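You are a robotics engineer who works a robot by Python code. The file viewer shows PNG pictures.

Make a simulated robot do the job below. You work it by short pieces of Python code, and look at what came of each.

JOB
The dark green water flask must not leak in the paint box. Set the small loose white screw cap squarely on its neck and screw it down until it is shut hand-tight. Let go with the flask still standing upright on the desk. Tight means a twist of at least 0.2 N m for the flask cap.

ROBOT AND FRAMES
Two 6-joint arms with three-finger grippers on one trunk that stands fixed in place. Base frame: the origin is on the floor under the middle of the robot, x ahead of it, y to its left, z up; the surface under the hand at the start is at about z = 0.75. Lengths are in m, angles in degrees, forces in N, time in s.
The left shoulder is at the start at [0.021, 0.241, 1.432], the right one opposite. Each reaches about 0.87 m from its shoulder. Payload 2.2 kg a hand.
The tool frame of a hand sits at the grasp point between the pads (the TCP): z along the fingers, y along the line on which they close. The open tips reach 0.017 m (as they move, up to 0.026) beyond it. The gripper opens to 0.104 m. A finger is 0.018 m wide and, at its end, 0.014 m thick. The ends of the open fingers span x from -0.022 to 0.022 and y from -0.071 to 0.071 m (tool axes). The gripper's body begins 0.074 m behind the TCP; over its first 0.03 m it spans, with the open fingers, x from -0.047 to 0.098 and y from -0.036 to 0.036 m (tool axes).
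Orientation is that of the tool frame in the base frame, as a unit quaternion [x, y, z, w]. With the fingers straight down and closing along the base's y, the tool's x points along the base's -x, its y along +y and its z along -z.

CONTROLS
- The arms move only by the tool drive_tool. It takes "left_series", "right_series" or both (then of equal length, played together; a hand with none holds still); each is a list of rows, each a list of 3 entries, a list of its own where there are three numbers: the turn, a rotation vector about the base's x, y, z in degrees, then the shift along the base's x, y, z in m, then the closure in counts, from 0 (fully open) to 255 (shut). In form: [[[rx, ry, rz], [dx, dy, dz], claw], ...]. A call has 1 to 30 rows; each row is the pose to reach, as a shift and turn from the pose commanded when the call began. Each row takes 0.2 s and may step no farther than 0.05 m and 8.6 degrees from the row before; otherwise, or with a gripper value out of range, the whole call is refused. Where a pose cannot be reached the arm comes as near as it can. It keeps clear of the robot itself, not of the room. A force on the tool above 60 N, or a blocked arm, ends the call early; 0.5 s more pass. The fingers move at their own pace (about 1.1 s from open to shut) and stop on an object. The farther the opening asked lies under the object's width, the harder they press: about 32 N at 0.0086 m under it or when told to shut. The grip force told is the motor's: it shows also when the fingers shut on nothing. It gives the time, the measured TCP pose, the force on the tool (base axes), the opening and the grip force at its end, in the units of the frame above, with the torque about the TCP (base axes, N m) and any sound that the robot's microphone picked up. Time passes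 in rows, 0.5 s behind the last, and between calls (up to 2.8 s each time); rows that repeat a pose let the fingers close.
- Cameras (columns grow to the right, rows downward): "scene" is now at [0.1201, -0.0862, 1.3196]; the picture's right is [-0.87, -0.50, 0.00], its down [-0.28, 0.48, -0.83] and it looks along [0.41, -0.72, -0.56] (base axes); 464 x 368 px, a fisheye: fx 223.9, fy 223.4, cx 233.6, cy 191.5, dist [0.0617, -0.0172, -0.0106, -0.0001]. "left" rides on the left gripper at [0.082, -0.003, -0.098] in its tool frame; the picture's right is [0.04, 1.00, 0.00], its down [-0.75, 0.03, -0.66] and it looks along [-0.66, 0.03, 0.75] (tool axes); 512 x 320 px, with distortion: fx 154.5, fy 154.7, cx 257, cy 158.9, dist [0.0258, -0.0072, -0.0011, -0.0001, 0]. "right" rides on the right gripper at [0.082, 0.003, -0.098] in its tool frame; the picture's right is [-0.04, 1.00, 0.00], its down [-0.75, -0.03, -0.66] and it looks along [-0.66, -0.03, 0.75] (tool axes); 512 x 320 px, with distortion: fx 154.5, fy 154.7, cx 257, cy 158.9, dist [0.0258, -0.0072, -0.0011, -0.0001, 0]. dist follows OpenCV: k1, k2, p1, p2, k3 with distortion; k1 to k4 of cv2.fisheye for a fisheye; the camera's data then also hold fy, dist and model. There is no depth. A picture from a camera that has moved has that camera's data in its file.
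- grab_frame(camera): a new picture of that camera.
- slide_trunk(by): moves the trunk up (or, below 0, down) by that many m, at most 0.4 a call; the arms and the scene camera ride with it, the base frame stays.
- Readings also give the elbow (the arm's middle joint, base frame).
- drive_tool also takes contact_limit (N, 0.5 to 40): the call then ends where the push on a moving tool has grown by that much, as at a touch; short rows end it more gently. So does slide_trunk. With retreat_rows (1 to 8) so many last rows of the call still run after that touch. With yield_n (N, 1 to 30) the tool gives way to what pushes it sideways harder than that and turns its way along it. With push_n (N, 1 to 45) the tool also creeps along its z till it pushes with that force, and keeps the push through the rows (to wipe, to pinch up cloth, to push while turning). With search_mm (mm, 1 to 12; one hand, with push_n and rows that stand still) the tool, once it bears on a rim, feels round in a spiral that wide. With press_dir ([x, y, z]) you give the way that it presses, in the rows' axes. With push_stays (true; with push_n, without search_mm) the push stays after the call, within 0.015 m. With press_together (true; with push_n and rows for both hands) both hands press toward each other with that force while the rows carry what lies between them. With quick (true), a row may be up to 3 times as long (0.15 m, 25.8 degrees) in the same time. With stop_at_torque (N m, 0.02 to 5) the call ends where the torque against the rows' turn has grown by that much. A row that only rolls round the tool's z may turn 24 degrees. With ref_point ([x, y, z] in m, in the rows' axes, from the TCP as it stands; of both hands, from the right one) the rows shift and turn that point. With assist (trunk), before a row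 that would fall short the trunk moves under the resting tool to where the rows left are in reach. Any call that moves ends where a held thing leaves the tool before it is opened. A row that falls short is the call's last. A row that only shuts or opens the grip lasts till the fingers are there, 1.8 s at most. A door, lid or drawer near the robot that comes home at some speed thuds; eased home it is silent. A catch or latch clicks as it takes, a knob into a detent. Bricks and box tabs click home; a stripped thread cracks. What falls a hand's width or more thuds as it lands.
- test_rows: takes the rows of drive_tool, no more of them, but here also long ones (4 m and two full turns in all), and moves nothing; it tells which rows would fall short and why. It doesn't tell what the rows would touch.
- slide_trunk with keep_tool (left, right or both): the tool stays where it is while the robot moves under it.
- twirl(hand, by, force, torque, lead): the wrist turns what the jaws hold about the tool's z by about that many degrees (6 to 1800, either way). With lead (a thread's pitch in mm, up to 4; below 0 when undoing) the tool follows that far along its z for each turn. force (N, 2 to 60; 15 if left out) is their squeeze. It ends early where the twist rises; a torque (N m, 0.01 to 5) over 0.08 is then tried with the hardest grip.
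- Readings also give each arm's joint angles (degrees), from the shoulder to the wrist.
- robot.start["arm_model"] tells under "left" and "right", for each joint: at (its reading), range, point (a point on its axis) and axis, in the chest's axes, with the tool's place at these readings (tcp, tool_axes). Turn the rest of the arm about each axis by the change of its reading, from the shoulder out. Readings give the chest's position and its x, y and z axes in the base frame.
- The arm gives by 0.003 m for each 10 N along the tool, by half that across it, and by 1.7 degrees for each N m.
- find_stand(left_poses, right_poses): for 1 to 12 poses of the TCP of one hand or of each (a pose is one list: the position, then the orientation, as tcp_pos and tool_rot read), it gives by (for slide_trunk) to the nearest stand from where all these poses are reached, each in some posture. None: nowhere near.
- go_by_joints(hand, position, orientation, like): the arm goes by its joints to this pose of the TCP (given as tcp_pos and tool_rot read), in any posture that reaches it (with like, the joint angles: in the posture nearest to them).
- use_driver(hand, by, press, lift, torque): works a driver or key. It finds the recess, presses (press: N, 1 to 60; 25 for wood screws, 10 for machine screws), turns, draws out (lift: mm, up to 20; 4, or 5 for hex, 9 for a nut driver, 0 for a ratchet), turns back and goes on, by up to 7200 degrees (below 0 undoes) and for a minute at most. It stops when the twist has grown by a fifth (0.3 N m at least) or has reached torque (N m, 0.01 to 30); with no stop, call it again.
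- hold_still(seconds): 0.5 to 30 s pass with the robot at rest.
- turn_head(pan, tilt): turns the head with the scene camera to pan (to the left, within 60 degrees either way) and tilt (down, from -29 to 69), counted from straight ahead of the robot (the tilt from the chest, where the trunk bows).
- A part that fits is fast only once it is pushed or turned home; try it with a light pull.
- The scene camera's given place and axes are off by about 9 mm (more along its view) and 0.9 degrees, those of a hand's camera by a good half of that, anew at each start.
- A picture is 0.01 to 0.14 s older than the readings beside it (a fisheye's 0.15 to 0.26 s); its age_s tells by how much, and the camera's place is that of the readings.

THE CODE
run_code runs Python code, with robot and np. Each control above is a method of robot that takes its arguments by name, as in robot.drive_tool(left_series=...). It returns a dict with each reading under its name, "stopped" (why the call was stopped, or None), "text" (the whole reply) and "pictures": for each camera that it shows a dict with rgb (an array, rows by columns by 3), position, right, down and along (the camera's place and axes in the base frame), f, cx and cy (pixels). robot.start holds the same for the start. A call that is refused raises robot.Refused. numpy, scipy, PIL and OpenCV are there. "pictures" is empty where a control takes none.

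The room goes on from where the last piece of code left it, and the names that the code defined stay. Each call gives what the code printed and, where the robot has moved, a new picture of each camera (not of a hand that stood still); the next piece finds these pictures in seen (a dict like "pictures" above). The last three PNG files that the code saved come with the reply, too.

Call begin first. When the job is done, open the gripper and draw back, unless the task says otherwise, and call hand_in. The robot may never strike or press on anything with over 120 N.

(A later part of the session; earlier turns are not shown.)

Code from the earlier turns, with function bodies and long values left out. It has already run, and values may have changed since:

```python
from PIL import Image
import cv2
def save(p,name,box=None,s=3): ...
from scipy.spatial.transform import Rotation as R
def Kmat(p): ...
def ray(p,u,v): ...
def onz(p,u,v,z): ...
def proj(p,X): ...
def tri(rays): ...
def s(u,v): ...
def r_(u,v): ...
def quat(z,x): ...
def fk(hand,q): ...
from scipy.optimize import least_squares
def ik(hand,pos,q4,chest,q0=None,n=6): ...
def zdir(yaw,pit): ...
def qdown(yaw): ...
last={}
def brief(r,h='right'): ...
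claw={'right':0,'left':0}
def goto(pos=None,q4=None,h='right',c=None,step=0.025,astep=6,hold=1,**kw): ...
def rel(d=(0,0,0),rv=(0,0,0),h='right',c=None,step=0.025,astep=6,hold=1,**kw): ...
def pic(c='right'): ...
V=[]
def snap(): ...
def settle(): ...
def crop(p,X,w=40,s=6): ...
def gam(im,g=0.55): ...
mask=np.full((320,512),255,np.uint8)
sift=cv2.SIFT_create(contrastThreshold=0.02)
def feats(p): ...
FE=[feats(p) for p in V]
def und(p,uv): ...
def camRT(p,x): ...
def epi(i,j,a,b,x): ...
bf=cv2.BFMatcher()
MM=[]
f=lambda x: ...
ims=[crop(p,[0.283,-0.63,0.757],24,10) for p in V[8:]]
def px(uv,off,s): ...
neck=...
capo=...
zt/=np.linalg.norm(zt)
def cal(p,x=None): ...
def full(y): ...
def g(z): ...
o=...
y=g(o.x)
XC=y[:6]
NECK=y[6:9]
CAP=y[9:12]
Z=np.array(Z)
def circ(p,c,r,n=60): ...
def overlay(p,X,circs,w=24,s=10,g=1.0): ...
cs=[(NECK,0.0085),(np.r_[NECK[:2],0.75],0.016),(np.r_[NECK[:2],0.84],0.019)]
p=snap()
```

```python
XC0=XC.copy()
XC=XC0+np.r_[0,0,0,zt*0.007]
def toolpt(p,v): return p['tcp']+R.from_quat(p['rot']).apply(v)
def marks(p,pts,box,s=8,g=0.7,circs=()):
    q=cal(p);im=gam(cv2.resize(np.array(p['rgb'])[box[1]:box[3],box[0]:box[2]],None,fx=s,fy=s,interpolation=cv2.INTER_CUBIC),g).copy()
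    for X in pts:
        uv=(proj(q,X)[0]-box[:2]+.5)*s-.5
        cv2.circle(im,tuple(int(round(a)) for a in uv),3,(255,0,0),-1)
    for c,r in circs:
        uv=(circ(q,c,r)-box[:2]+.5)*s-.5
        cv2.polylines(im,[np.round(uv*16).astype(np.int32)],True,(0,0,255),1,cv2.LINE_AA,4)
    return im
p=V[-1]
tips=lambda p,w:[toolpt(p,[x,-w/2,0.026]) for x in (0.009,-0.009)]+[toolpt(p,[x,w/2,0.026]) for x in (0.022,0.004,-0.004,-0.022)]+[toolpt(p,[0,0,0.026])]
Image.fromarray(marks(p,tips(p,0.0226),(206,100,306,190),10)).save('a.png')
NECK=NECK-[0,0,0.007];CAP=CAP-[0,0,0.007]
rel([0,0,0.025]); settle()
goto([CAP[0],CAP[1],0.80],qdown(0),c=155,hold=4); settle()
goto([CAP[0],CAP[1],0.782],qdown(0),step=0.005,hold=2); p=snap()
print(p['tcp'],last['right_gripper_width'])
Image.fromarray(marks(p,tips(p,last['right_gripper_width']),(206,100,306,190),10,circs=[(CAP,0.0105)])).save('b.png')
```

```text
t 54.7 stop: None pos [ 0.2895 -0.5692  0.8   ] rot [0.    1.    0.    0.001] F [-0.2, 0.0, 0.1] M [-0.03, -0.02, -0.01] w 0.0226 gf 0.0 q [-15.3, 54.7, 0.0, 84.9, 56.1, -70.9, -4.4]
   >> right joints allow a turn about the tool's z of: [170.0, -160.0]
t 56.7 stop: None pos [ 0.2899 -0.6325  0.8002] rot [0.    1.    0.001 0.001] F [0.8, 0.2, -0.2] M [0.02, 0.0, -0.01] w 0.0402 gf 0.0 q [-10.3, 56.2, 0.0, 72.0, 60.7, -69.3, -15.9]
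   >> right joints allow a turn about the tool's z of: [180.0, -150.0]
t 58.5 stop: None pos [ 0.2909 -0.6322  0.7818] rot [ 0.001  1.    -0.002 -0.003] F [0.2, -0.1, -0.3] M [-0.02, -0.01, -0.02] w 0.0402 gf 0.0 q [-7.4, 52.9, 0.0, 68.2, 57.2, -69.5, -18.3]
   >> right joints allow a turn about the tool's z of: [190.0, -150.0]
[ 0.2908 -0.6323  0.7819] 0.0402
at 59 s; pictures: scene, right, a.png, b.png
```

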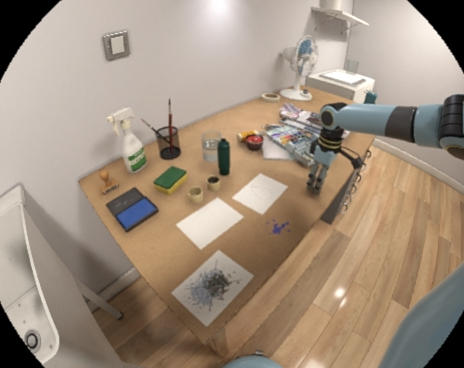

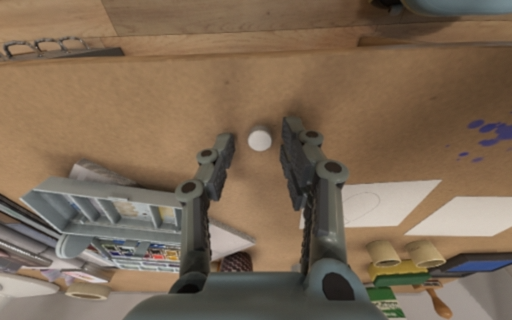

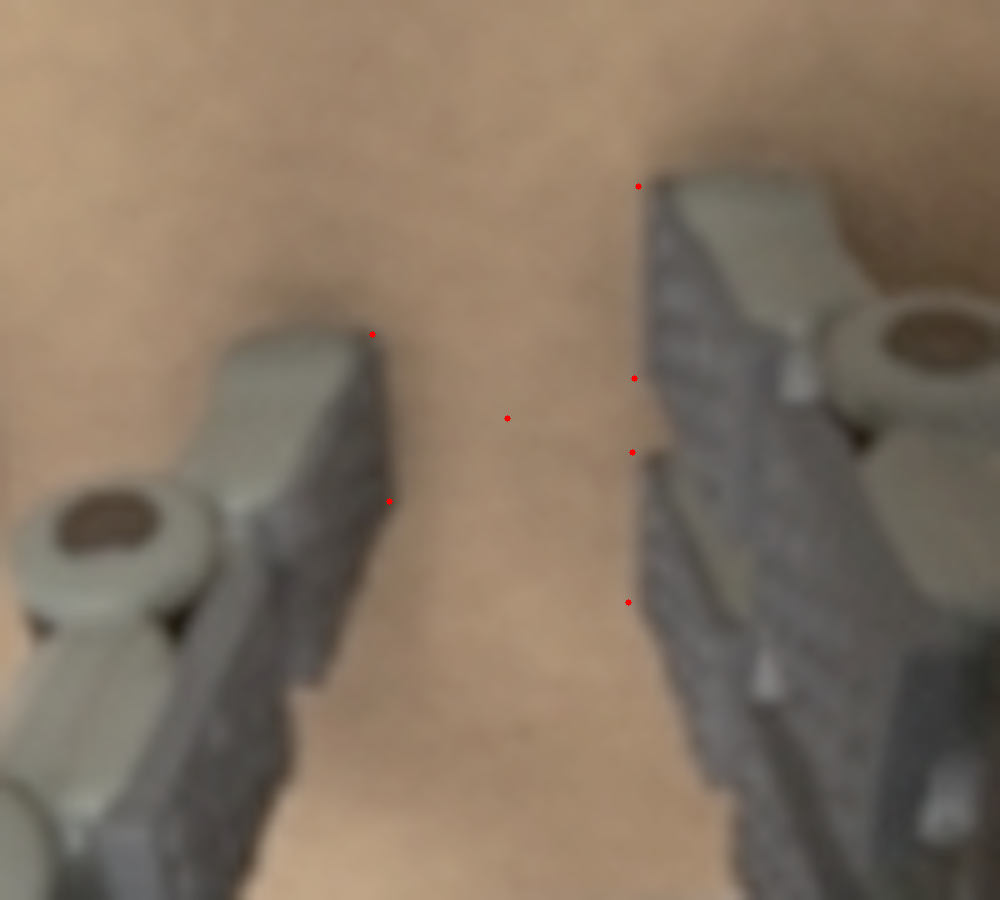

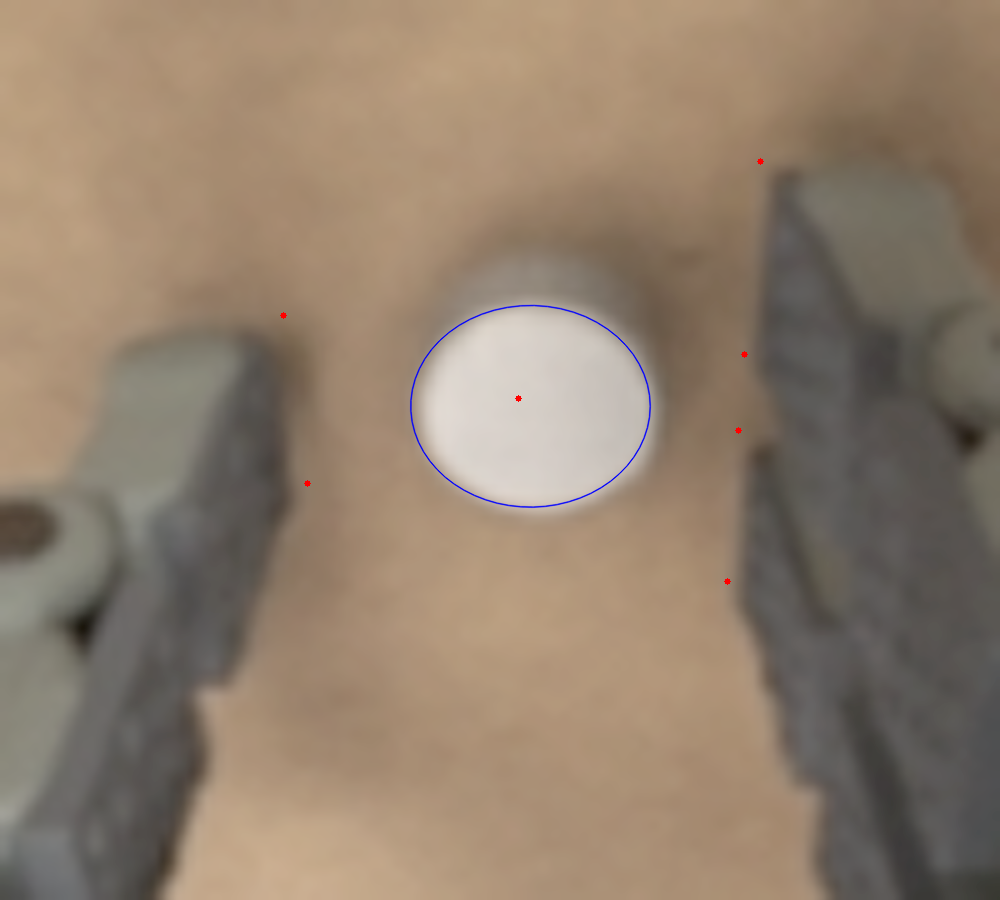

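```python
T=[];RR=[]
for p in V:
    Rt=R.from_quat(p['rot']);Rc=R.from_matrix(np.stack([p['right'],p['down'],p['along']],1))
    T.append(Rt.inv().apply(p['position']-p['tcp']));RR.append(Rt.inv()*Rc)
Rm=R.concatenate(RR).mean();Tm=np.mean(T,0)
for t,rr in zip(T,RR): print((t-Tm)*1000,np.degrees((rr*Rm.inv()).as_rotvec()))
print(Tm)
for k in range(3):
    r=robot.hold_still(seconds=0.5);q=pic();print(r['right_tcp_pos'],r['right_tool_rot'],q['position'],q['along'])
```

```text
[ 0.3479  0.7611 -2.0024] [-0.1364 -0.0879 -0.0289]
[-1.3482 -0.2096  1.5974] [-0.0656 -0.0603  0.0669]
[0.1566 1.9989 1.2931] [ 0.0625  0.0096 -0.064 ]
[-1.1764  1.0299 -0.8533] [ 0.1161 -0.0611 -0.0044]
[-0.8173 -1.2897 -0.4596] [ 0.0091  0.0648 -0.1561]
[-1.017   0.296  -0.3573] [ 0.0742  0.0671 -0.037 ]
[ 0.6433 -1.2343  0.3022] [-0.0219 -0.0574  0.0231]
[ 0.3453  0.0637 -0.701 ] [-0.0559  0.0663  0.05  ]
[ 0.661  -0.452   0.6176] [-0.0038 -0.1364  0.0625]
[0.4373 0.0307 0.1995] [-0.0065 -0.0123  0.0655]
[ 0.0361  0.4062 -0.9231] [0.0292 0.1212 0.0464]
[-1.2789  0.1155  1.0047] [ 0.0924 -0.1062 -0.0084]
[-0.1429 -0.6038 -0.624 ] [-0.0659  0.0205 -0.0376]
[ 0.4551 -1.7394  0.8748] [-0.054   0.0349  0.0263]
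[1.8551 0.8606 0.872 ] [-0.0068  0.07   -0.0109]
[ 0.843  -0.034  -0.8408] [0.0332 0.0671 0.0067]
[ 0.0823  0.003  -0.0976]
[0.2908, -0.6324, 0.782] [-0.001, 1.0, -0.001, -0.004] [ 0.2081 -0.6289  0.8807] [ 0.6518 -0.0299 -0.7578]
[0.2908, -0.6324, 0.782] [-0.001, 1.0, -0.001, -0.004] [ 0.2082 -0.6289  0.8808] [ 0.6518 -0.0299 -0.7578]
[0.2908, -0.6324, 0.782] [-0.001, 1.0, -0.001, -0.004] [ 0.2081 -0.6289  0.8807] [ 0.6519 -0.0298 -0.7578]
at 61 s; pictures: scene
```

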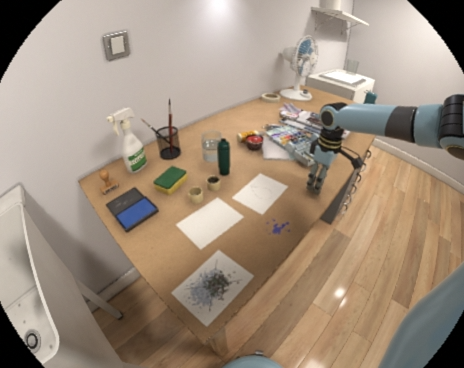

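```python
Vs=list(V)
for wgt in [0,0.5,1]:
    V2=[]
    for p in Vs:
        q=dict(p);Rt=R.from_quat(p['rot']);q['position']=(1-wgt)*p['position']+wgt*(p['tcp']+Rt.apply(Tm));V2.append(q)
    V[:]=V2
    o=least_squares(lambda z:full(g(z)),np.r_[np.zeros(5),0.557,-0.492,0.87,0.283,-0.63,0.76],loss='soft_l1',f_scale=0.4,x_scale=0.001)
    print(wgt,o.cost,np.median(np.abs(o.fun)),np.std(o.fun[-24:]),g(o.x))
V[:]=Vs
def ctcp(p):
    Rc=R.from_matrix(np.stack([p['right'],p['down'],p['along']],1));Rt=Rc*Rm.inv()
    return p['position']-Rt.apply(Tm),Rt
for p in V[-4:]: print(p['tcp'],ctcp(p)[0],ctcp(p)[1].as_quat())
```

```text
0 68.66329616701414 0.20414450614988003 0.4422610481911357 [ 0.0077  0.0036 -0.01   -0.0002  0.0045  0.004   0.5549 -0.493   0.8845
  0.2896 -0.6313  0.7667]
0.5 67.02734323854354 0.19670981395857667 0.43748507074482823 [ 0.0056  0.0026 -0.0089  0.      0.0045  0.004   0.5555 -0.4929  0.8843
  0.2898 -0.6311  0.767 ]
1 72.69196402907144 0.23467327265502494 0.6391814405507668 [ 0.0029  0.001  -0.0072  0.0003  0.0041  0.0036  0.556  -0.4927  0.8835
  0.2901 -0.6309  0.7666]
[ 0.2405 -0.6286  0.7992] [ 0.2406 -0.629   0.7998] [-0.0007 -1.     -0.0006 -0.0008]
[ 0.2904 -0.5687  0.7996] [ 0.2899 -0.5704  0.7987] [-0.0002 -1.     -0.0005 -0.0007]
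[ 0.2906 -0.5708  0.7764] [ 0.2886 -0.5699  0.7754] [ 0.0001 -1.     -0.0001 -0.0004]
[ 0.2908 -0.6323  0.7819] [ 0.2898 -0.6324  0.7827] [-0.0001 -1.      0.0023  0.0026]
at 61 s; pictures: none, as the robot has not moved
```

```python
XC=np.array([0.0056,0.0026,-0.0089,0.,0.0045,0.004])+np.r_[0,0,0,zt*0.007]
NECK=np.array([0.5555,-0.4929,0.8773]);CAP=np.array([0.2898,-0.6311,0.760])
def toolcam(p):
    q=dict(p);M=Rm.as_matrix();q['right'],q['down'],q['along']=M.T;q['position']=Tm;return cal(q)
def tmarks(p,pts,box,s=8,g=0.7,circs=()):
    q=toolcam(p);im=gam(cv2.resize(np.array(p['rgb'])[box[1]:box[3],box[0]:box[2]],None,fx=s,fy=s,interpolation=cv2.INTER_CUBIC),g).copy()
    for X in pts:
        uv=(proj(q,X)[0]-box[:2]+.5)*s-.5
        cv2.circle(im,tuple(int(round(a)) for a in uv),3,(255,0,0),-1)
    for c,r in circs:
        uv=(circ(q,c,r)-box[:2]+.5)*s-.5
        cv2.polylines(im,[np.round(uv*16).astype(np.int32)],True,(0,0,255),1,cv2.LINE_AA,4)
    return im
ttips=lambda w,z=0.026:[[x,-w/2,z] for x in (0.009,-0.009)]+[[x,w/2,z] for x in (0.022,0.004,-0.004,-0.022)]+[[0,0,z]]
p=V[-1];TC=toolcam(p)
print(TC['position'],onz(TC,259.5,140.4,0.022))
box=(216,105,296,175)
Image.fromarray(np.hstack([tmarks(V[-2],ttips(0.0226),box,9),tmarks(p,ttips(0.0402),box,9,circs=[([0,0,0.022],0.0105),([0,0,0.032],0.0105)])])).save('a.png')
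```

```text
[ 0.0763  0.0028 -0.0906] [0.0007 0.0021 0.022 ]
at 61 s; pictures: a.png
```

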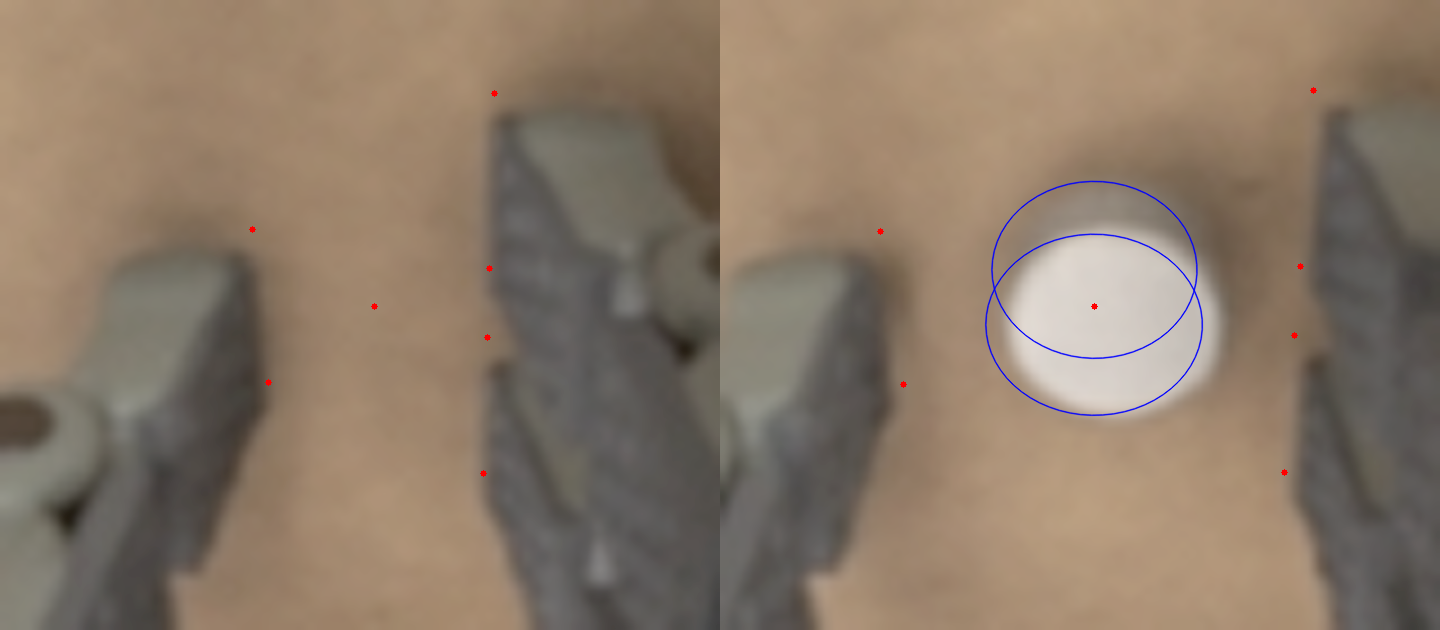

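```python
rel([-0.0003,0.002,-0.005],step=0.002,hold=2); p=snap(); print(p['tcp'],ctcp(p)[0],last['right_contact_force'])
a=tmarks(p,ttips(0.0402),box,9,circs=[([0,0,0.017],0.0105)])
rows=[[[0,0,0],[0,0,0],c] for c in (170,185,195,200,205,210,215,215,215)]
r=robot.drive_tool(right_series=rows);claw['right']=215;brief(r)
p=snap(); print(p['tcp'],ctcp(p)[0],last['right_contact_force'],last['right_gripper_width'],last['right_gripper_force'])
Image.fromarray(np.hstack([a,tmarks(p,ttips(0.02),box,9,circs=[([0,0,0.017],0.0105)])])).save('a.png')
```

```text
t 61.6 stop: None pos [ 0.2896 -0.6294  0.7773] rot [ 0.     1.    -0.002 -0.002] F [0.3, 0.6, -0.6] M [0.03, 0.0, -0.01] w 0.0402 gf 0.0 q [-7.2, 52.2, 0.0, 67.9, 56.5, -69.3, -18.4]
   >> right joints allow a turn about the tool's z of: [190.0, -150.0]
[ 0.2895 -0.6293  0.7772] [ 0.2902 -0.6297  0.777 ] [-0.1, 0.3, 0.1]
t 64.7 stop: None pos [ 0.2901 -0.6296  0.7768] rot [-0.001  1.    -0.002 -0.003] F [-0.3, -0.1, 1.0] M [0.02, -0.03, 0.01] w 0.0208 gf 11.7 q [-6.8, 52.0, 0.0, 67.5, 56.5, -69.4, -18.8]
   >> right joints allow a turn about the tool's z of: [190.0, -150.0]
[ 0.2901 -0.6296  0.7768] [ 0.2907 -0.6308  0.7775] [0.0, -0.8, 0.8] 0.0208 12.0
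at 65 s; pictures: scene, right, a.png
```

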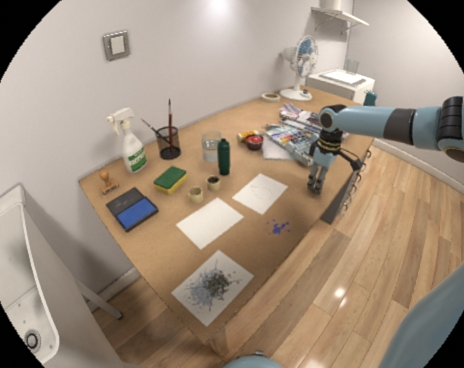

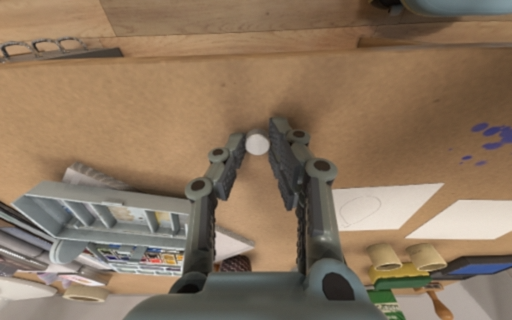

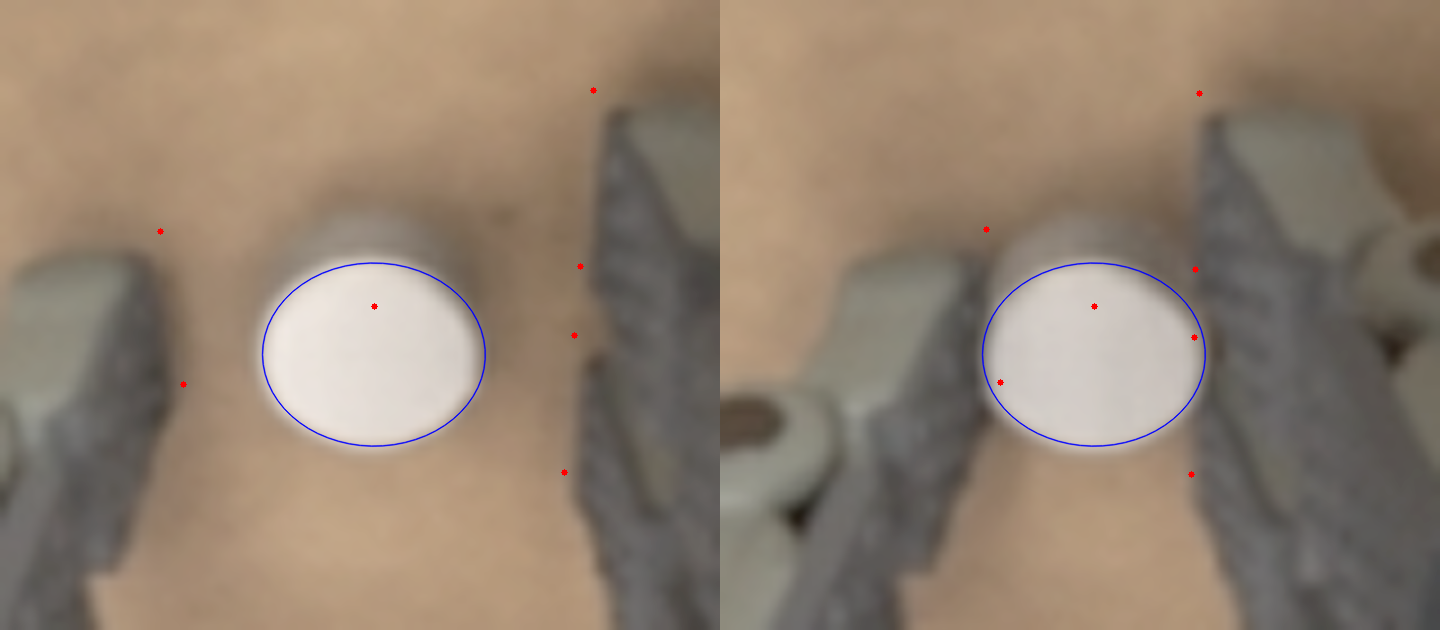

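```python
rows=[[[0,0,0],[0,0,0],c] for c in (222,228,232,232,232)]
r=robot.drive_tool(right_series=rows);claw['right']=232;brief(r)
p=snap();a=tmarks(p,[],box,9,circs=[([0,0,0.017],0.0105)])
rel([0,0,0.03],step=0.01); p=snap(); b=tmarks(p,[],box,9,circs=[([0,0,0.017],0.0105)])
Image.fromarray(np.hstack([a,b])).save('a.png')
goto([0.33,-0.58,0.89],qdown(0)); settle()
goto([0.45,-0.51,0.95],qdown(0)); settle()
goto([NECK[0],NECK[1],0.945],qdown(0),hold=2); p=snap()
Image.fromarray(tmarks(p,[],(206,85,306,175),10,circs=[([0,0,0.017],0.0105),([0,0,0.945-NECK[2]],0.008)])).save('b.png')
```

```text
t 66.6 stop: None pos [ 0.2903 -0.6302  0.7771] rot [-0.001  1.    -0.001 -0.003] F [0.4, 0.2, -0.3] M [0.02, -0.01, -0.03] w 0.0208 gf 31.3 q [-7.0, 52.1, 0.0, 67.7, 56.5, -69.4, -18.6]
   >> right joints allow a turn about the tool's z of: [190.0, -150.0]
t 68.2 stop: None pos [ 0.2887 -0.6312  0.8067] rot [-0.001  1.    -0.001 -0.004] F [0.0, 0.0, 0.4] M [0.01, 0.0, -0.01] w 0.0208 gf 31.0 q [-11.1, 57.2, 0.0, 73.6, 61.0, -70.0, -14.6]
   >> right joints allow a turn about the tool's z of: [180.0, -150.0]
t 70.3 stop: None pos [ 0.3312 -0.5786  0.8912] rot [ 0.     1.     0.    -0.001] F [0.2, 0.1, 0.4] M [0.0, 0.0, 0.02] w 0.0208 gf 30.9 q [-10.9, 64.6, 0.0, 90.2, 64.6, -78.3, 0.2]
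   >> right joints allow a turn about the tool's z of: [170.0, -170.0]
t 72.5 stop: None pos [ 0.45   -0.5101  0.95  ] rot [ 0.     1.    -0.002  0.002] F [0.1, 0.1, 0.3] M [0.03, -0.04, 0.0] w 0.0208 gf 30.4 q [20.7, 41.4, 0.0, 84.4, 40.0, -105.4, -3.9]
   >> right joints allow a turn about the tool's z of: [170.0, -160.0]
t 74.6 stop: None pos [ 0.5544 -0.4925  0.9456] rot [0.001 1.    0.001 0.   ] F [0.2, 0.0, 0.7] M [-0.03, -0.02, -0.01] w 0.0208 gf 30.4 q [43.6, 27.3, 0.0, 55.2, 20.1, -100.7, -15.3]
   >> right joints allow a turn about the tool's z of: [180.0, -150.0]
at 75 s; pictures: scene, right, a.png, b.png
```

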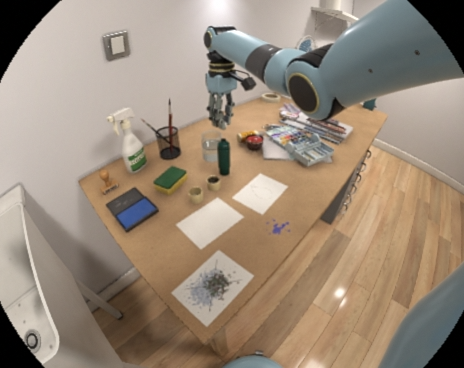

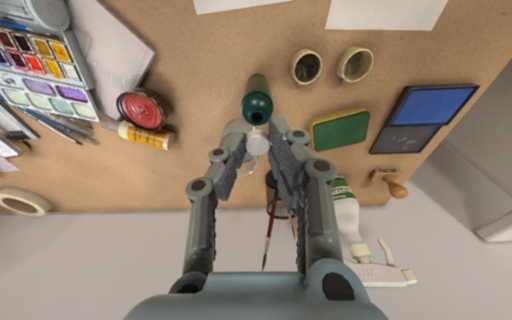

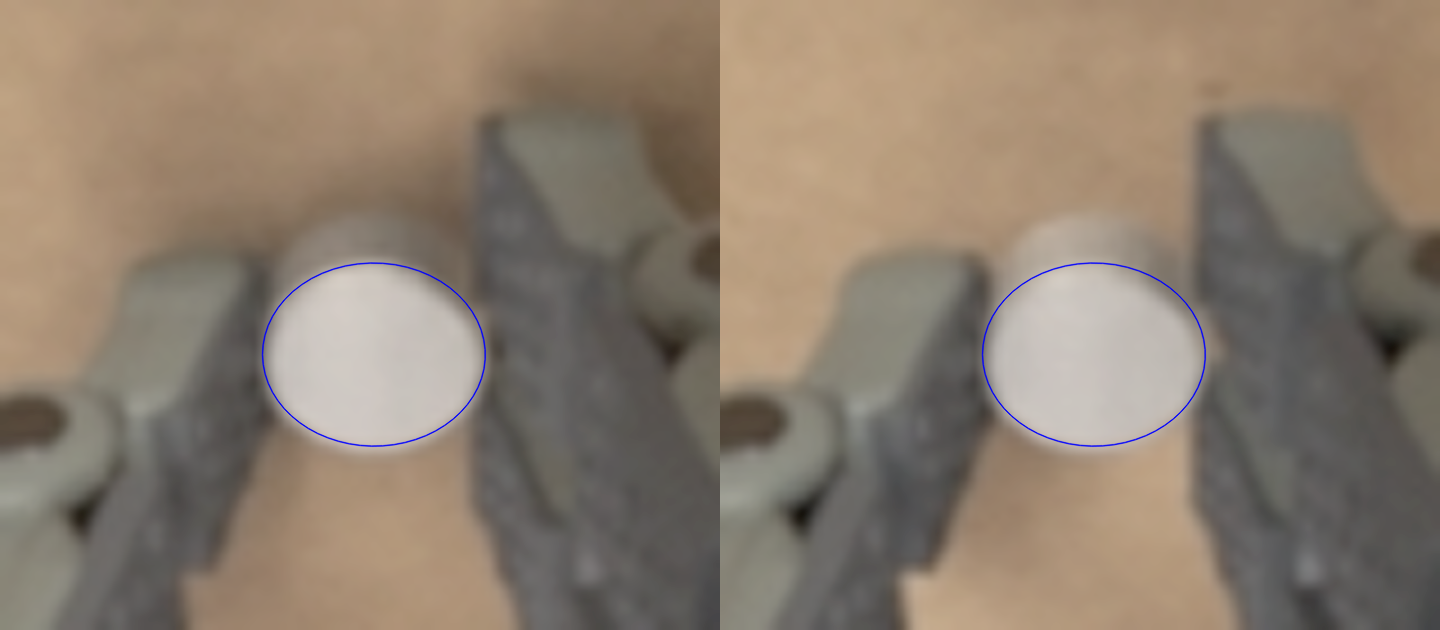

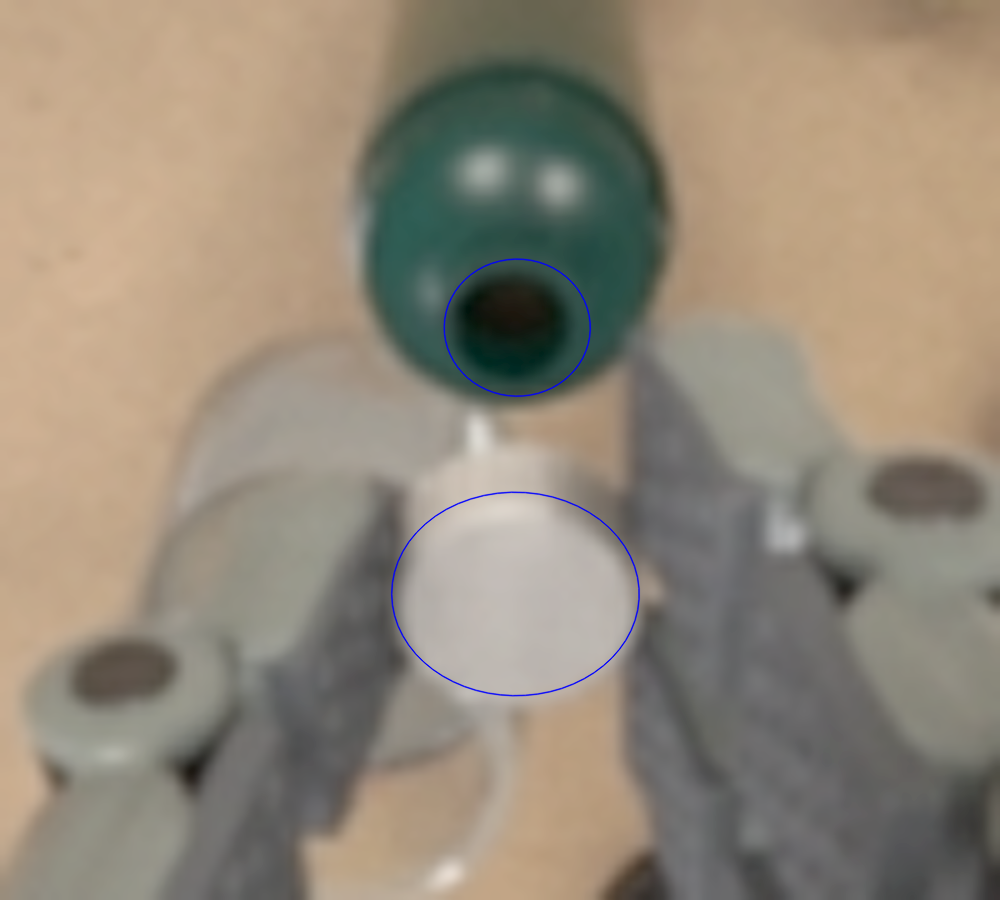

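```python
def hole(p,guess):
    im=np.array(p['rgb']).astype(float);u,v=int(round(guess[0])),int(round(guess[1]));w=11
    c=cv2.resize(im[v-w:v+w+1,u-w:u+w+1],None,fx=8,fy=8,interpolation=cv2.INTER_CUBIC);gch=c[...,1]
    yy,xx=np.mgrid[:gch.shape[0],:gch.shape[1]];cc=(w+.5)*8-.5;rr=np.hypot(xx-cc,yy-cc)
    lo=np.percentile(gch[rr<32],30);hi=np.median(gch[(rr>58)&(rr<70)]);th=lo+0.55*(hi-lo)
    n,lab,st,cen=cv2.connectedComponentsWithStats((gch<th).astype(np.uint8))
    k=lab[int(cc),int(cc)];cx,cy=cen[k]
    return (u-w+(cx+.5)/8-.5,v-w+(cy+.5)/8-.5),np.sqrt(st[k,4]/np.pi)/8
H=[];tiles=[]
def meas():
    p=snap();z=(p['tcp'][2]+ctcp(p)[0][2])/2;d=z-NECK[2]
    uv,rad=hole(p,proj(TC,[0,0,d])[0]);X=onz(TC,*uv,d)
    Rt=R.from_quat(p['rot']);print('uv',np.round(uv,2),round(rad,2),'tool',X*1000,'base',Rt.apply(X)*1000,'tcp',(p['tcp']+ctcp(p)[0])/2,'z',Rt.apply([0,0,1]))
    H.append((p,uv,X));tiles.append(tmarks(p,[X],(226,100,286,165),7,circs=[([0,0,d],0.008)]));return p,X
rel([0,0,-0.015],step=0.005,hold=2);meas()
rel(rv=[0,0,-60],astep=8,hold=2);meas()
rel(rv=[0,0,120],astep=8,hold=2);meas()
rel(rv=[0,0,85],astep=8,hold=2);meas()
Image.fromarray(np.hstack(tiles)).save('a.png')
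```

```text
t 76.6 stop: None pos [ 0.5563 -0.4928  0.9289] rot [ 0.001  1.     0.001 -0.001] F [-1.4, 0.7, 0.8] M [0.01, -0.01, -0.01] w 0.0208 gf 30.9 q [43.4, 26.8, 0.0, 52.7, 19.7, -98.1, -15.9]
   >> right joints allow a turn about the tool's z of: [180.0, -150.0]
uv [257.38 123.29] 5.79 tool [ 1.3287  0.245  51.9074] base [ -1.432    0.3516 -51.904 ] tcp [ 0.556  -0.493   0.9292] z [-0.002  0.002 -1.   ]
t 79.6 stop: None pos [ 0.5559 -0.494   0.9307] rot [ 0.501  0.866  0.    -0.001] F [-0.2, 0.9, 0.2] M [0.04, 0.0, 0.02] w 0.0208 gf 30.6 q [43.4, 26.9, 0.0, 52.8, 19.7, -98.3, 44.1]
   >> right joints allow a turn about the tool's z of: [120.0, -210.0]
uv [257.74 123.28] 5.64 tool [ 0.6936  0.5883 53.1075] base [  0.0724   0.9477 -53.1068] tcp [ 0.5553 -0.4935  0.9304] z [-0.0017  0.001  -1.    ]
t 83.6 stop: None pos [ 0.5569 -0.4934  0.9294] rot [-0.499  0.866  0.001 -0.002] F [-1.5, -0.2, -0.4] M [-0.02, 0.01, -0.02] w 0.0208 gf 30.9 q [43.6, 26.6, 0.0, 52.3, 19.3, -98.2, -76.0]
   >> right joints allow a turn about the tool's z of: [240.0, -90.0]
uv [256.74 123.64] 5.82 tool [ 0.9333 -0.4136 51.9508] base [ -0.435   -1.0798 -51.9478] tcp [ 0.5563 -0.4939  0.9293] z [-0.0062 -0.0013 -1.    ]
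t 86.8 stop: None pos [ 0.5565 -0.4925  0.9296] rot [ 0.954 -0.3    0.    -0.002] F [0.0, 0.5, -0.2] M [0.02, 0.02, 0.0] w 0.0208 gf 30.6 q [43.2, 26.9, 0.0, 53.1, 19.8, -98.1, -161.0]
   >> right joints allow a turn about the tool's z of: [330.0, -10.0]
uv [256.87 123.37] 5.49 tool [ 0.8853 -0.2853 52.6032] base [  0.9521  -0.0738 -52.6027] tcp [ 0.5556 -0.4936  0.9299] z [ 0.0012  0.0038 -1.    ]
at 87 s; pictures: scene, right, a.png
```

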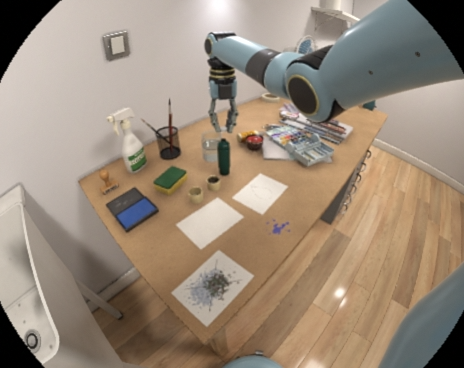

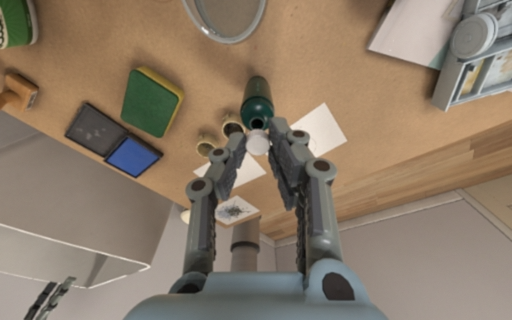

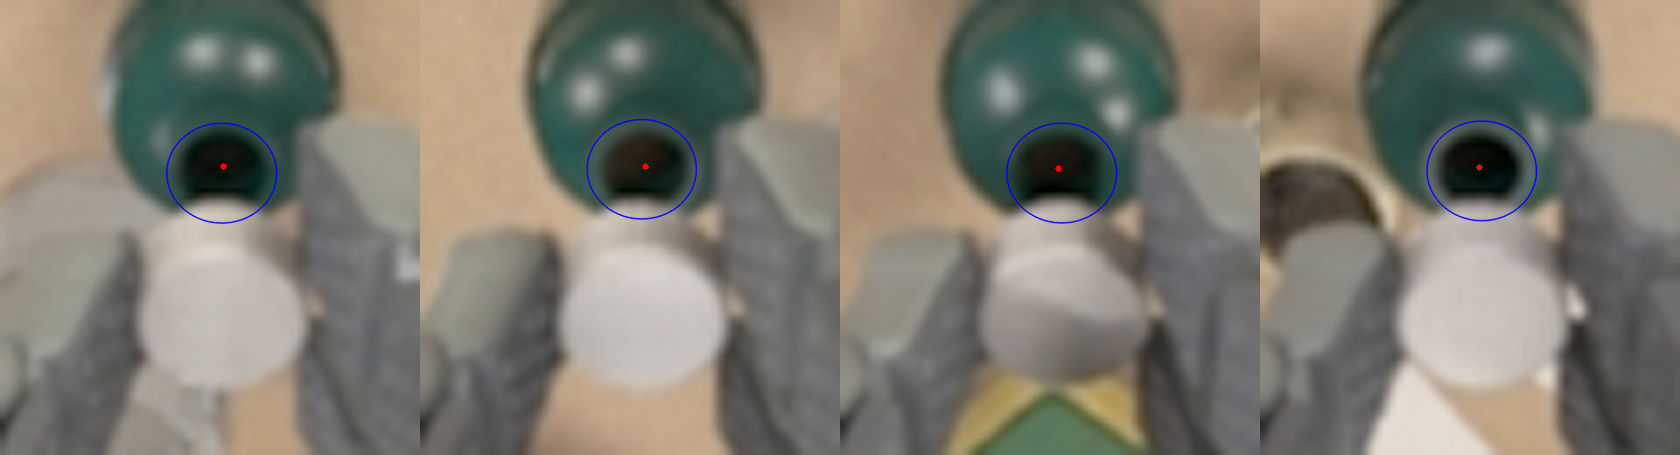

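```python
tiles=[]
def look(box=(216,85,296,170),s=6):
    p=snap();print('  tcp',(p['tcp']+ctcp(p)[0])/2,'F',last['right_contact_force'],'M',last['right_moment'],'w',last['right_gripper_width'])
    tiles.append(tmarks(p,[],box,s,circs=[([0,0,0.017],0.0105)]));return p
def show(name='a.png'):
    Image.fromarray(np.hstack(tiles)).save(name); tiles.clear()
rel([0.0004,0,-0.021],step=0.003,hold=1,contact_limit=3);look()
r=rel([0,0,-0.014],step=0.0006,hold=0,contact_limit=2.5);look()
show()
```

```text
t 89.5 stop: None pos [ 0.5546 -0.4942  0.9103] rot [ 0.954 -0.301  0.    -0.002] F [0.1, 0.3, -0.3] M [0.0, 0.01, 0.02] w 0.0208 gf 30.8 q [42.8, 26.3, 0.0, 50.3, 19.4, -95.0, -161.5]
   >> right joints allow a turn about the tool's z of: [330.0, -10.0]
  tcp [ 0.5543 -0.4942  0.9104] F [0.6, -0.5, -0.5] M [-0.02, 0.0, -0.02] w 0.0208
t 95.5 stop: stopped in row 24 (right hand): the force on the tool changed by as much as was asked; the commanded pose now lies on the row's line, as far along as the tool got pos [ 0.5567 -0.4936  0.8973] rot [ 0.954 -0.301  0.    -0.001] F [0.6, 0.5, 0.5] M [-0.01, -0.02, -0.02] w 0.0208 gf 30.5 q [43.4, 25.8, 0.0, 47.1, 18.8, -92.4, -162.2]
   >> right joints allow a turn about the tool's z of: [330.0, -10.0]
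   >> stopped in row 24 (right hand): the force on the tool changed by as much as was asked; the commanded pose now lies on the row's line, as far along as the tool got
  tcp [ 0.5548 -0.4937  0.8974] F [1.1, -0.5, 1.8] M [0.01, -0.05, 0.0] w 0.0208
at 96 s; pictures: scene, right, a.png
```

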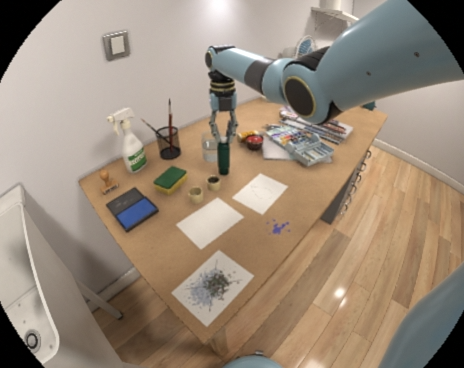

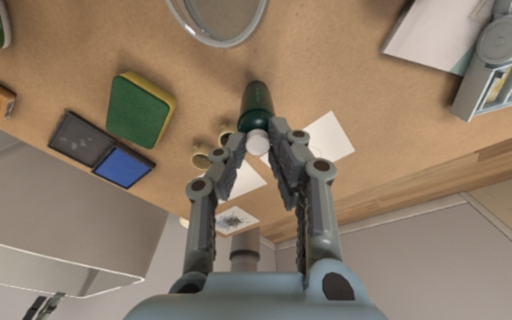

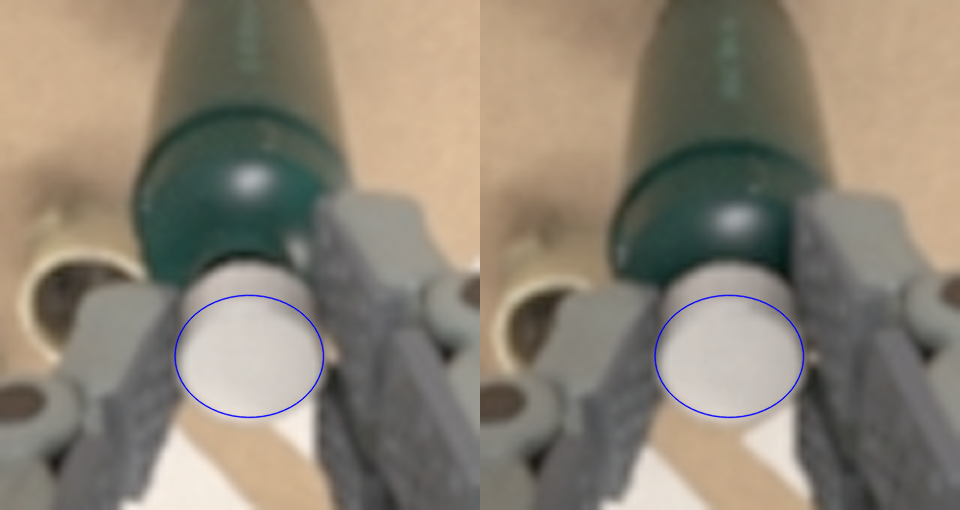

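```python
def turn(deg,push,tq,astep=5,hold=1,**kw):
    n=int(np.ceil(abs(deg)/astep))
    rows=[[[0,0,-deg*k/n],[0,0,0],claw['right']] for k in range(1,n+1)];rows+=[rows[-1]]*hold
    if push: kw['push_n']=push
    r=robot.drive_tool(right_series=rows,stop_at_torque=tq,**kw);brief(r);return r
bx=(216,65,296,170)
look(bx)
turn(45,6,0.15);look(bx)
turn(45,6,0.15);look(bx)
show()
```

```text
tcp [ 0.5548 -0.4938  0.8974] F [0.2, 0.1, 1.7] M [-0.01, -0.03, -0.01] w 0.0208
t 98.7 stop: None pos [ 0.5556 -0.4935  0.8966] rot [ 0.766 -0.643  0.003  0.002] F [0.5, -1.0, 4.2] M [0.0, 0.03, 0.02] w 0.0208 gf 30.9 q [43.2, 25.7, 0.0, 47.4, 18.4, -92.5, -117.0]
   >> right joints allow a turn about the tool's z of: [290.0, -50.0]
  tcp [ 0.5553 -0.494   0.8968] F [-0.1, -0.7, 7.3] M [0.01, 0.07, -0.02] w 0.0208
t 101.4 stop: None pos [ 0.5558 -0.4942  0.8965] rot [-0.462  0.887 -0.001 -0.001] F [0.2, -0.5, 6.0] M [0.03, 0.02, 0.03] w 0.0208 gf 30.6 q [43.7, 25.6, 0.0, 46.3, 18.2, -92.2, -72.4]
   >> right joints allow a turn about the tool's z of: [240.0, -100.0]
  tcp [ 0.556  -0.4944  0.8959] F [-0.2, -0.7, 6.4] M [0.05, 0.06, -0.01] w 0.0208
at 102 s; pictures: scene, right, a.png
```

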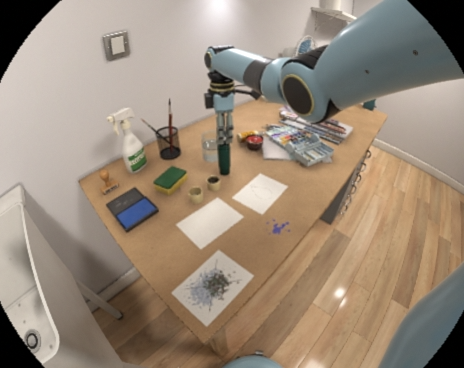

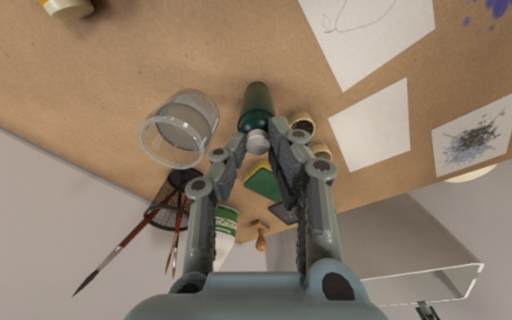

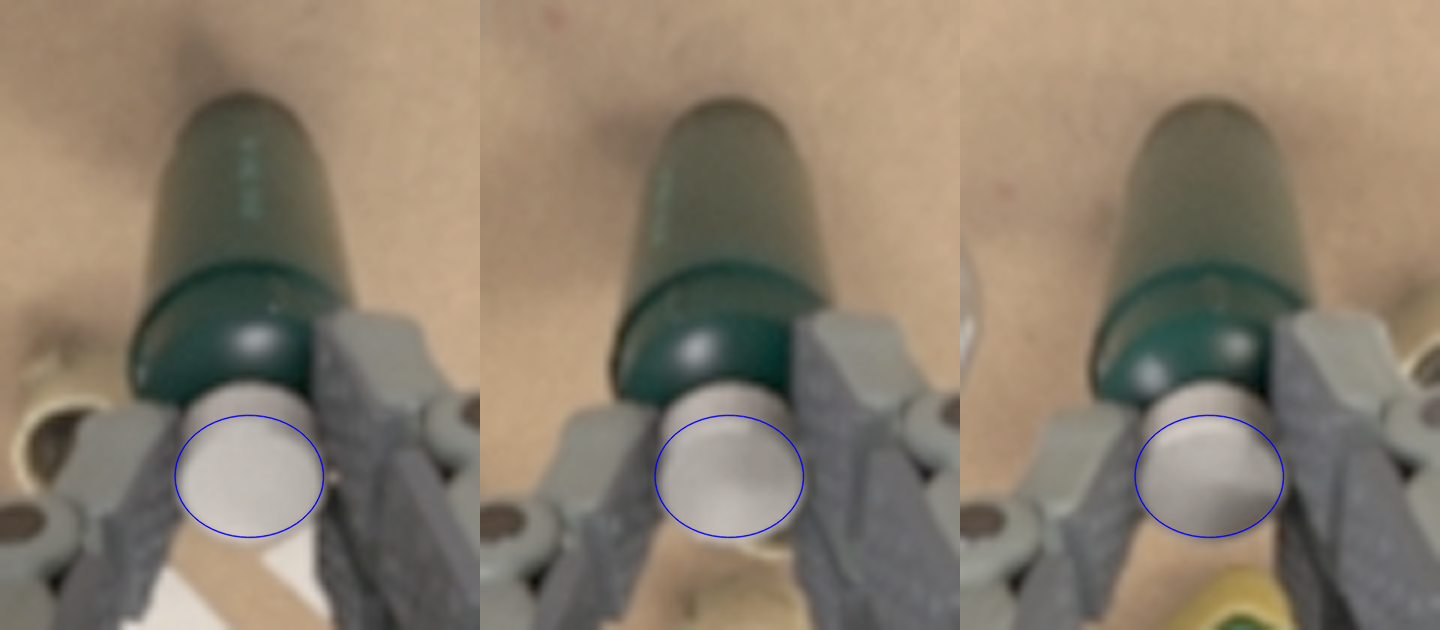

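```python
for k in range(4):
    r=turn(55,10,0.13);look(bx,5)
    if r['stopped']: break
show()
```

```text
t 104.6 stop: None pos [ 0.5561 -0.495   0.8948] rot [0.002 1.    0.002 0.   ] F [-1.2, -0.7, 11.2] M [0.0, -0.04, 0.04] w 0.0208 gf 31.1 q [44.0, 25.7, 0.0, 45.7, 18.6, -91.8, -17.4]
   >> right joints allow a turn about the tool's z of: [190.0, -150.0]
  tcp [ 0.5563 -0.494   0.8952] F [-0.9, -0.4, 10.0] M [0.0, -0.01, 0.02] w 0.0208
t 107.9 stop: None pos [ 0.5559 -0.4948  0.8944] rot [ 0.464  0.886 -0.001  0.003] F [-0.9, -1.2, 7.7] M [-0.05, -0.05, 0.04] w 0.0208 gf 30.8 q [43.4, 25.7, 0.0, 46.6, 18.5, -91.8, 38.0]
   >> right joints allow a turn about the tool's z of: [130.0, -210.0]
  tcp [ 0.5559 -0.4943  0.8945] F [0.0, -0.8, 8.5] M [-0.03, -0.01, 0.01] w 0.0208
t 111.3 stop: None pos [ 0.5571 -0.4939  0.896 ] rot [0.819 0.574 0.    0.004] F [-1.9, 0.4, 11.3] M [-0.02, 0.02, 0.04] w 0.0208 gf 30.2 q [43.4, 25.6, 0.0, 46.6, 18.4, -91.7, 92.6]
   >> right joints allow a turn about the tool's z of: [80.0, -260.0]
  tcp [ 0.556  -0.4943  0.8954] F [-1.1, 0.2, 10.8] M [-0.03, -0.01, 0.03] w 0.0208
t 114.6 stop: None pos [ 0.5574 -0.4936  0.8956] rot [ 0.991  0.131 -0.001  0.003] F [-1.5, -0.4, 11.2] M [-0.02, 0.09, -0.01] w 0.0208 gf 30.5 q [43.6, 25.5, 0.0, 46.2, 18.0, -91.7, 147.7]
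   >> right joints allow a turn about the tool's z of: [20.0, -320.0]
  tcp [ 0.5564 -0.4945  0.8945] F [-0.8, 0.4, 10.2] M [0.01, 0.06, 0.02] w 0.0208
at 115 s; pictures: scene, right, a.png
```

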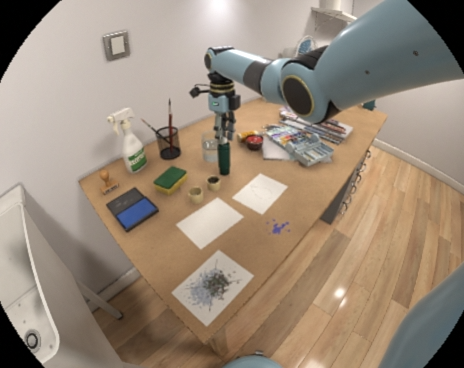

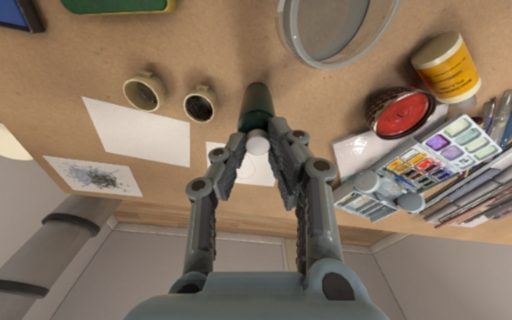

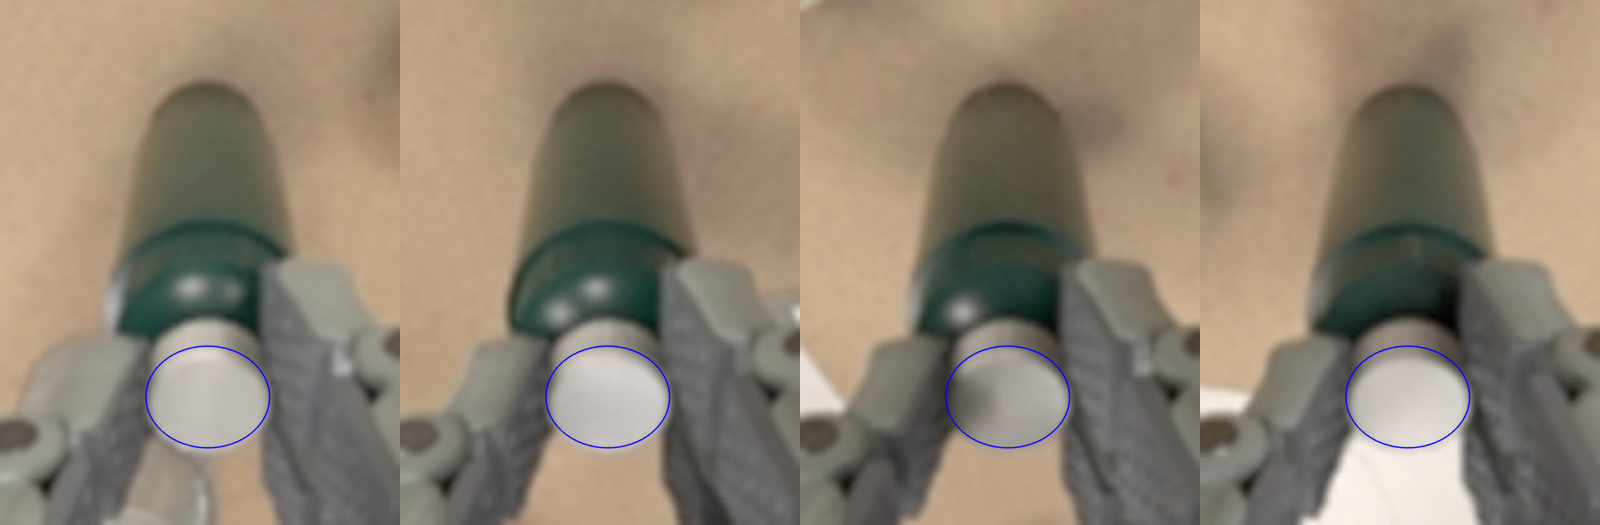

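```python
def unwrap(p,ax=None,zs=np.arange(0.872,0.755,-0.0007),rad=None):
    # flask surface in the tool frame, laid out by base azimuth
    z0=(p['tcp'][2]+ctcp(p)[0][2])/2;Rt=R.from_quat(p['rot']);xd=Rt.apply([1,0,0]);az0=np.degrees(np.arctan2(xd[1],xd[0]))
    az=np.arange(0,360,0.5);rel_=(az-az0+180)%360-180
    rr=np.interp(zs,[0.75,0.77,0.848,0.852,0.860,0.868,0.872],[0.016,0.0185,0.0195,0.0185,0.017,0.012,0.008])
    Pp=np.stack([rr[:,None]*np.cos(np.radians(rel_)),-rr[:,None]*np.sin(np.radians(rel_)),np.broadcast_to((z0-zs)[:,None],(len(zs),len(az)))],-1)
    uv=proj(TC,Pp.reshape(-1,3)).reshape(len(zs),len(az),2).astype(np.float32)
    im=cv2.remap(np.array(p['rgb']),uv[...,0],uv[...,1],cv2.INTER_CUBIC)
    im[:,np.abs(rel_)>75]=0
    return np.clip(im.astype(float)*2.2,0,255).astype(np.uint8)
print(len(V))
sel=V[-7:]
Image.fromarray(np.hstack([np.vstack([unwrap(p) for p in sel]),np.vstack([unwrap(p) for p in V[1:6]+V[20:22]])])).save('a.png')
Image.fromarray(np.hstack([np.clip(cv2.resize(np.array(p['rgb'])[75:140,232:282],None,fx=8,fy=8,interpolation=cv2.INTER_CUBIC)*2.2,0,255).astype(np.uint8) for p in V[-4:]])).save('b.png')
```

```text
34
at 115 s; pictures: a.png, b.png
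```

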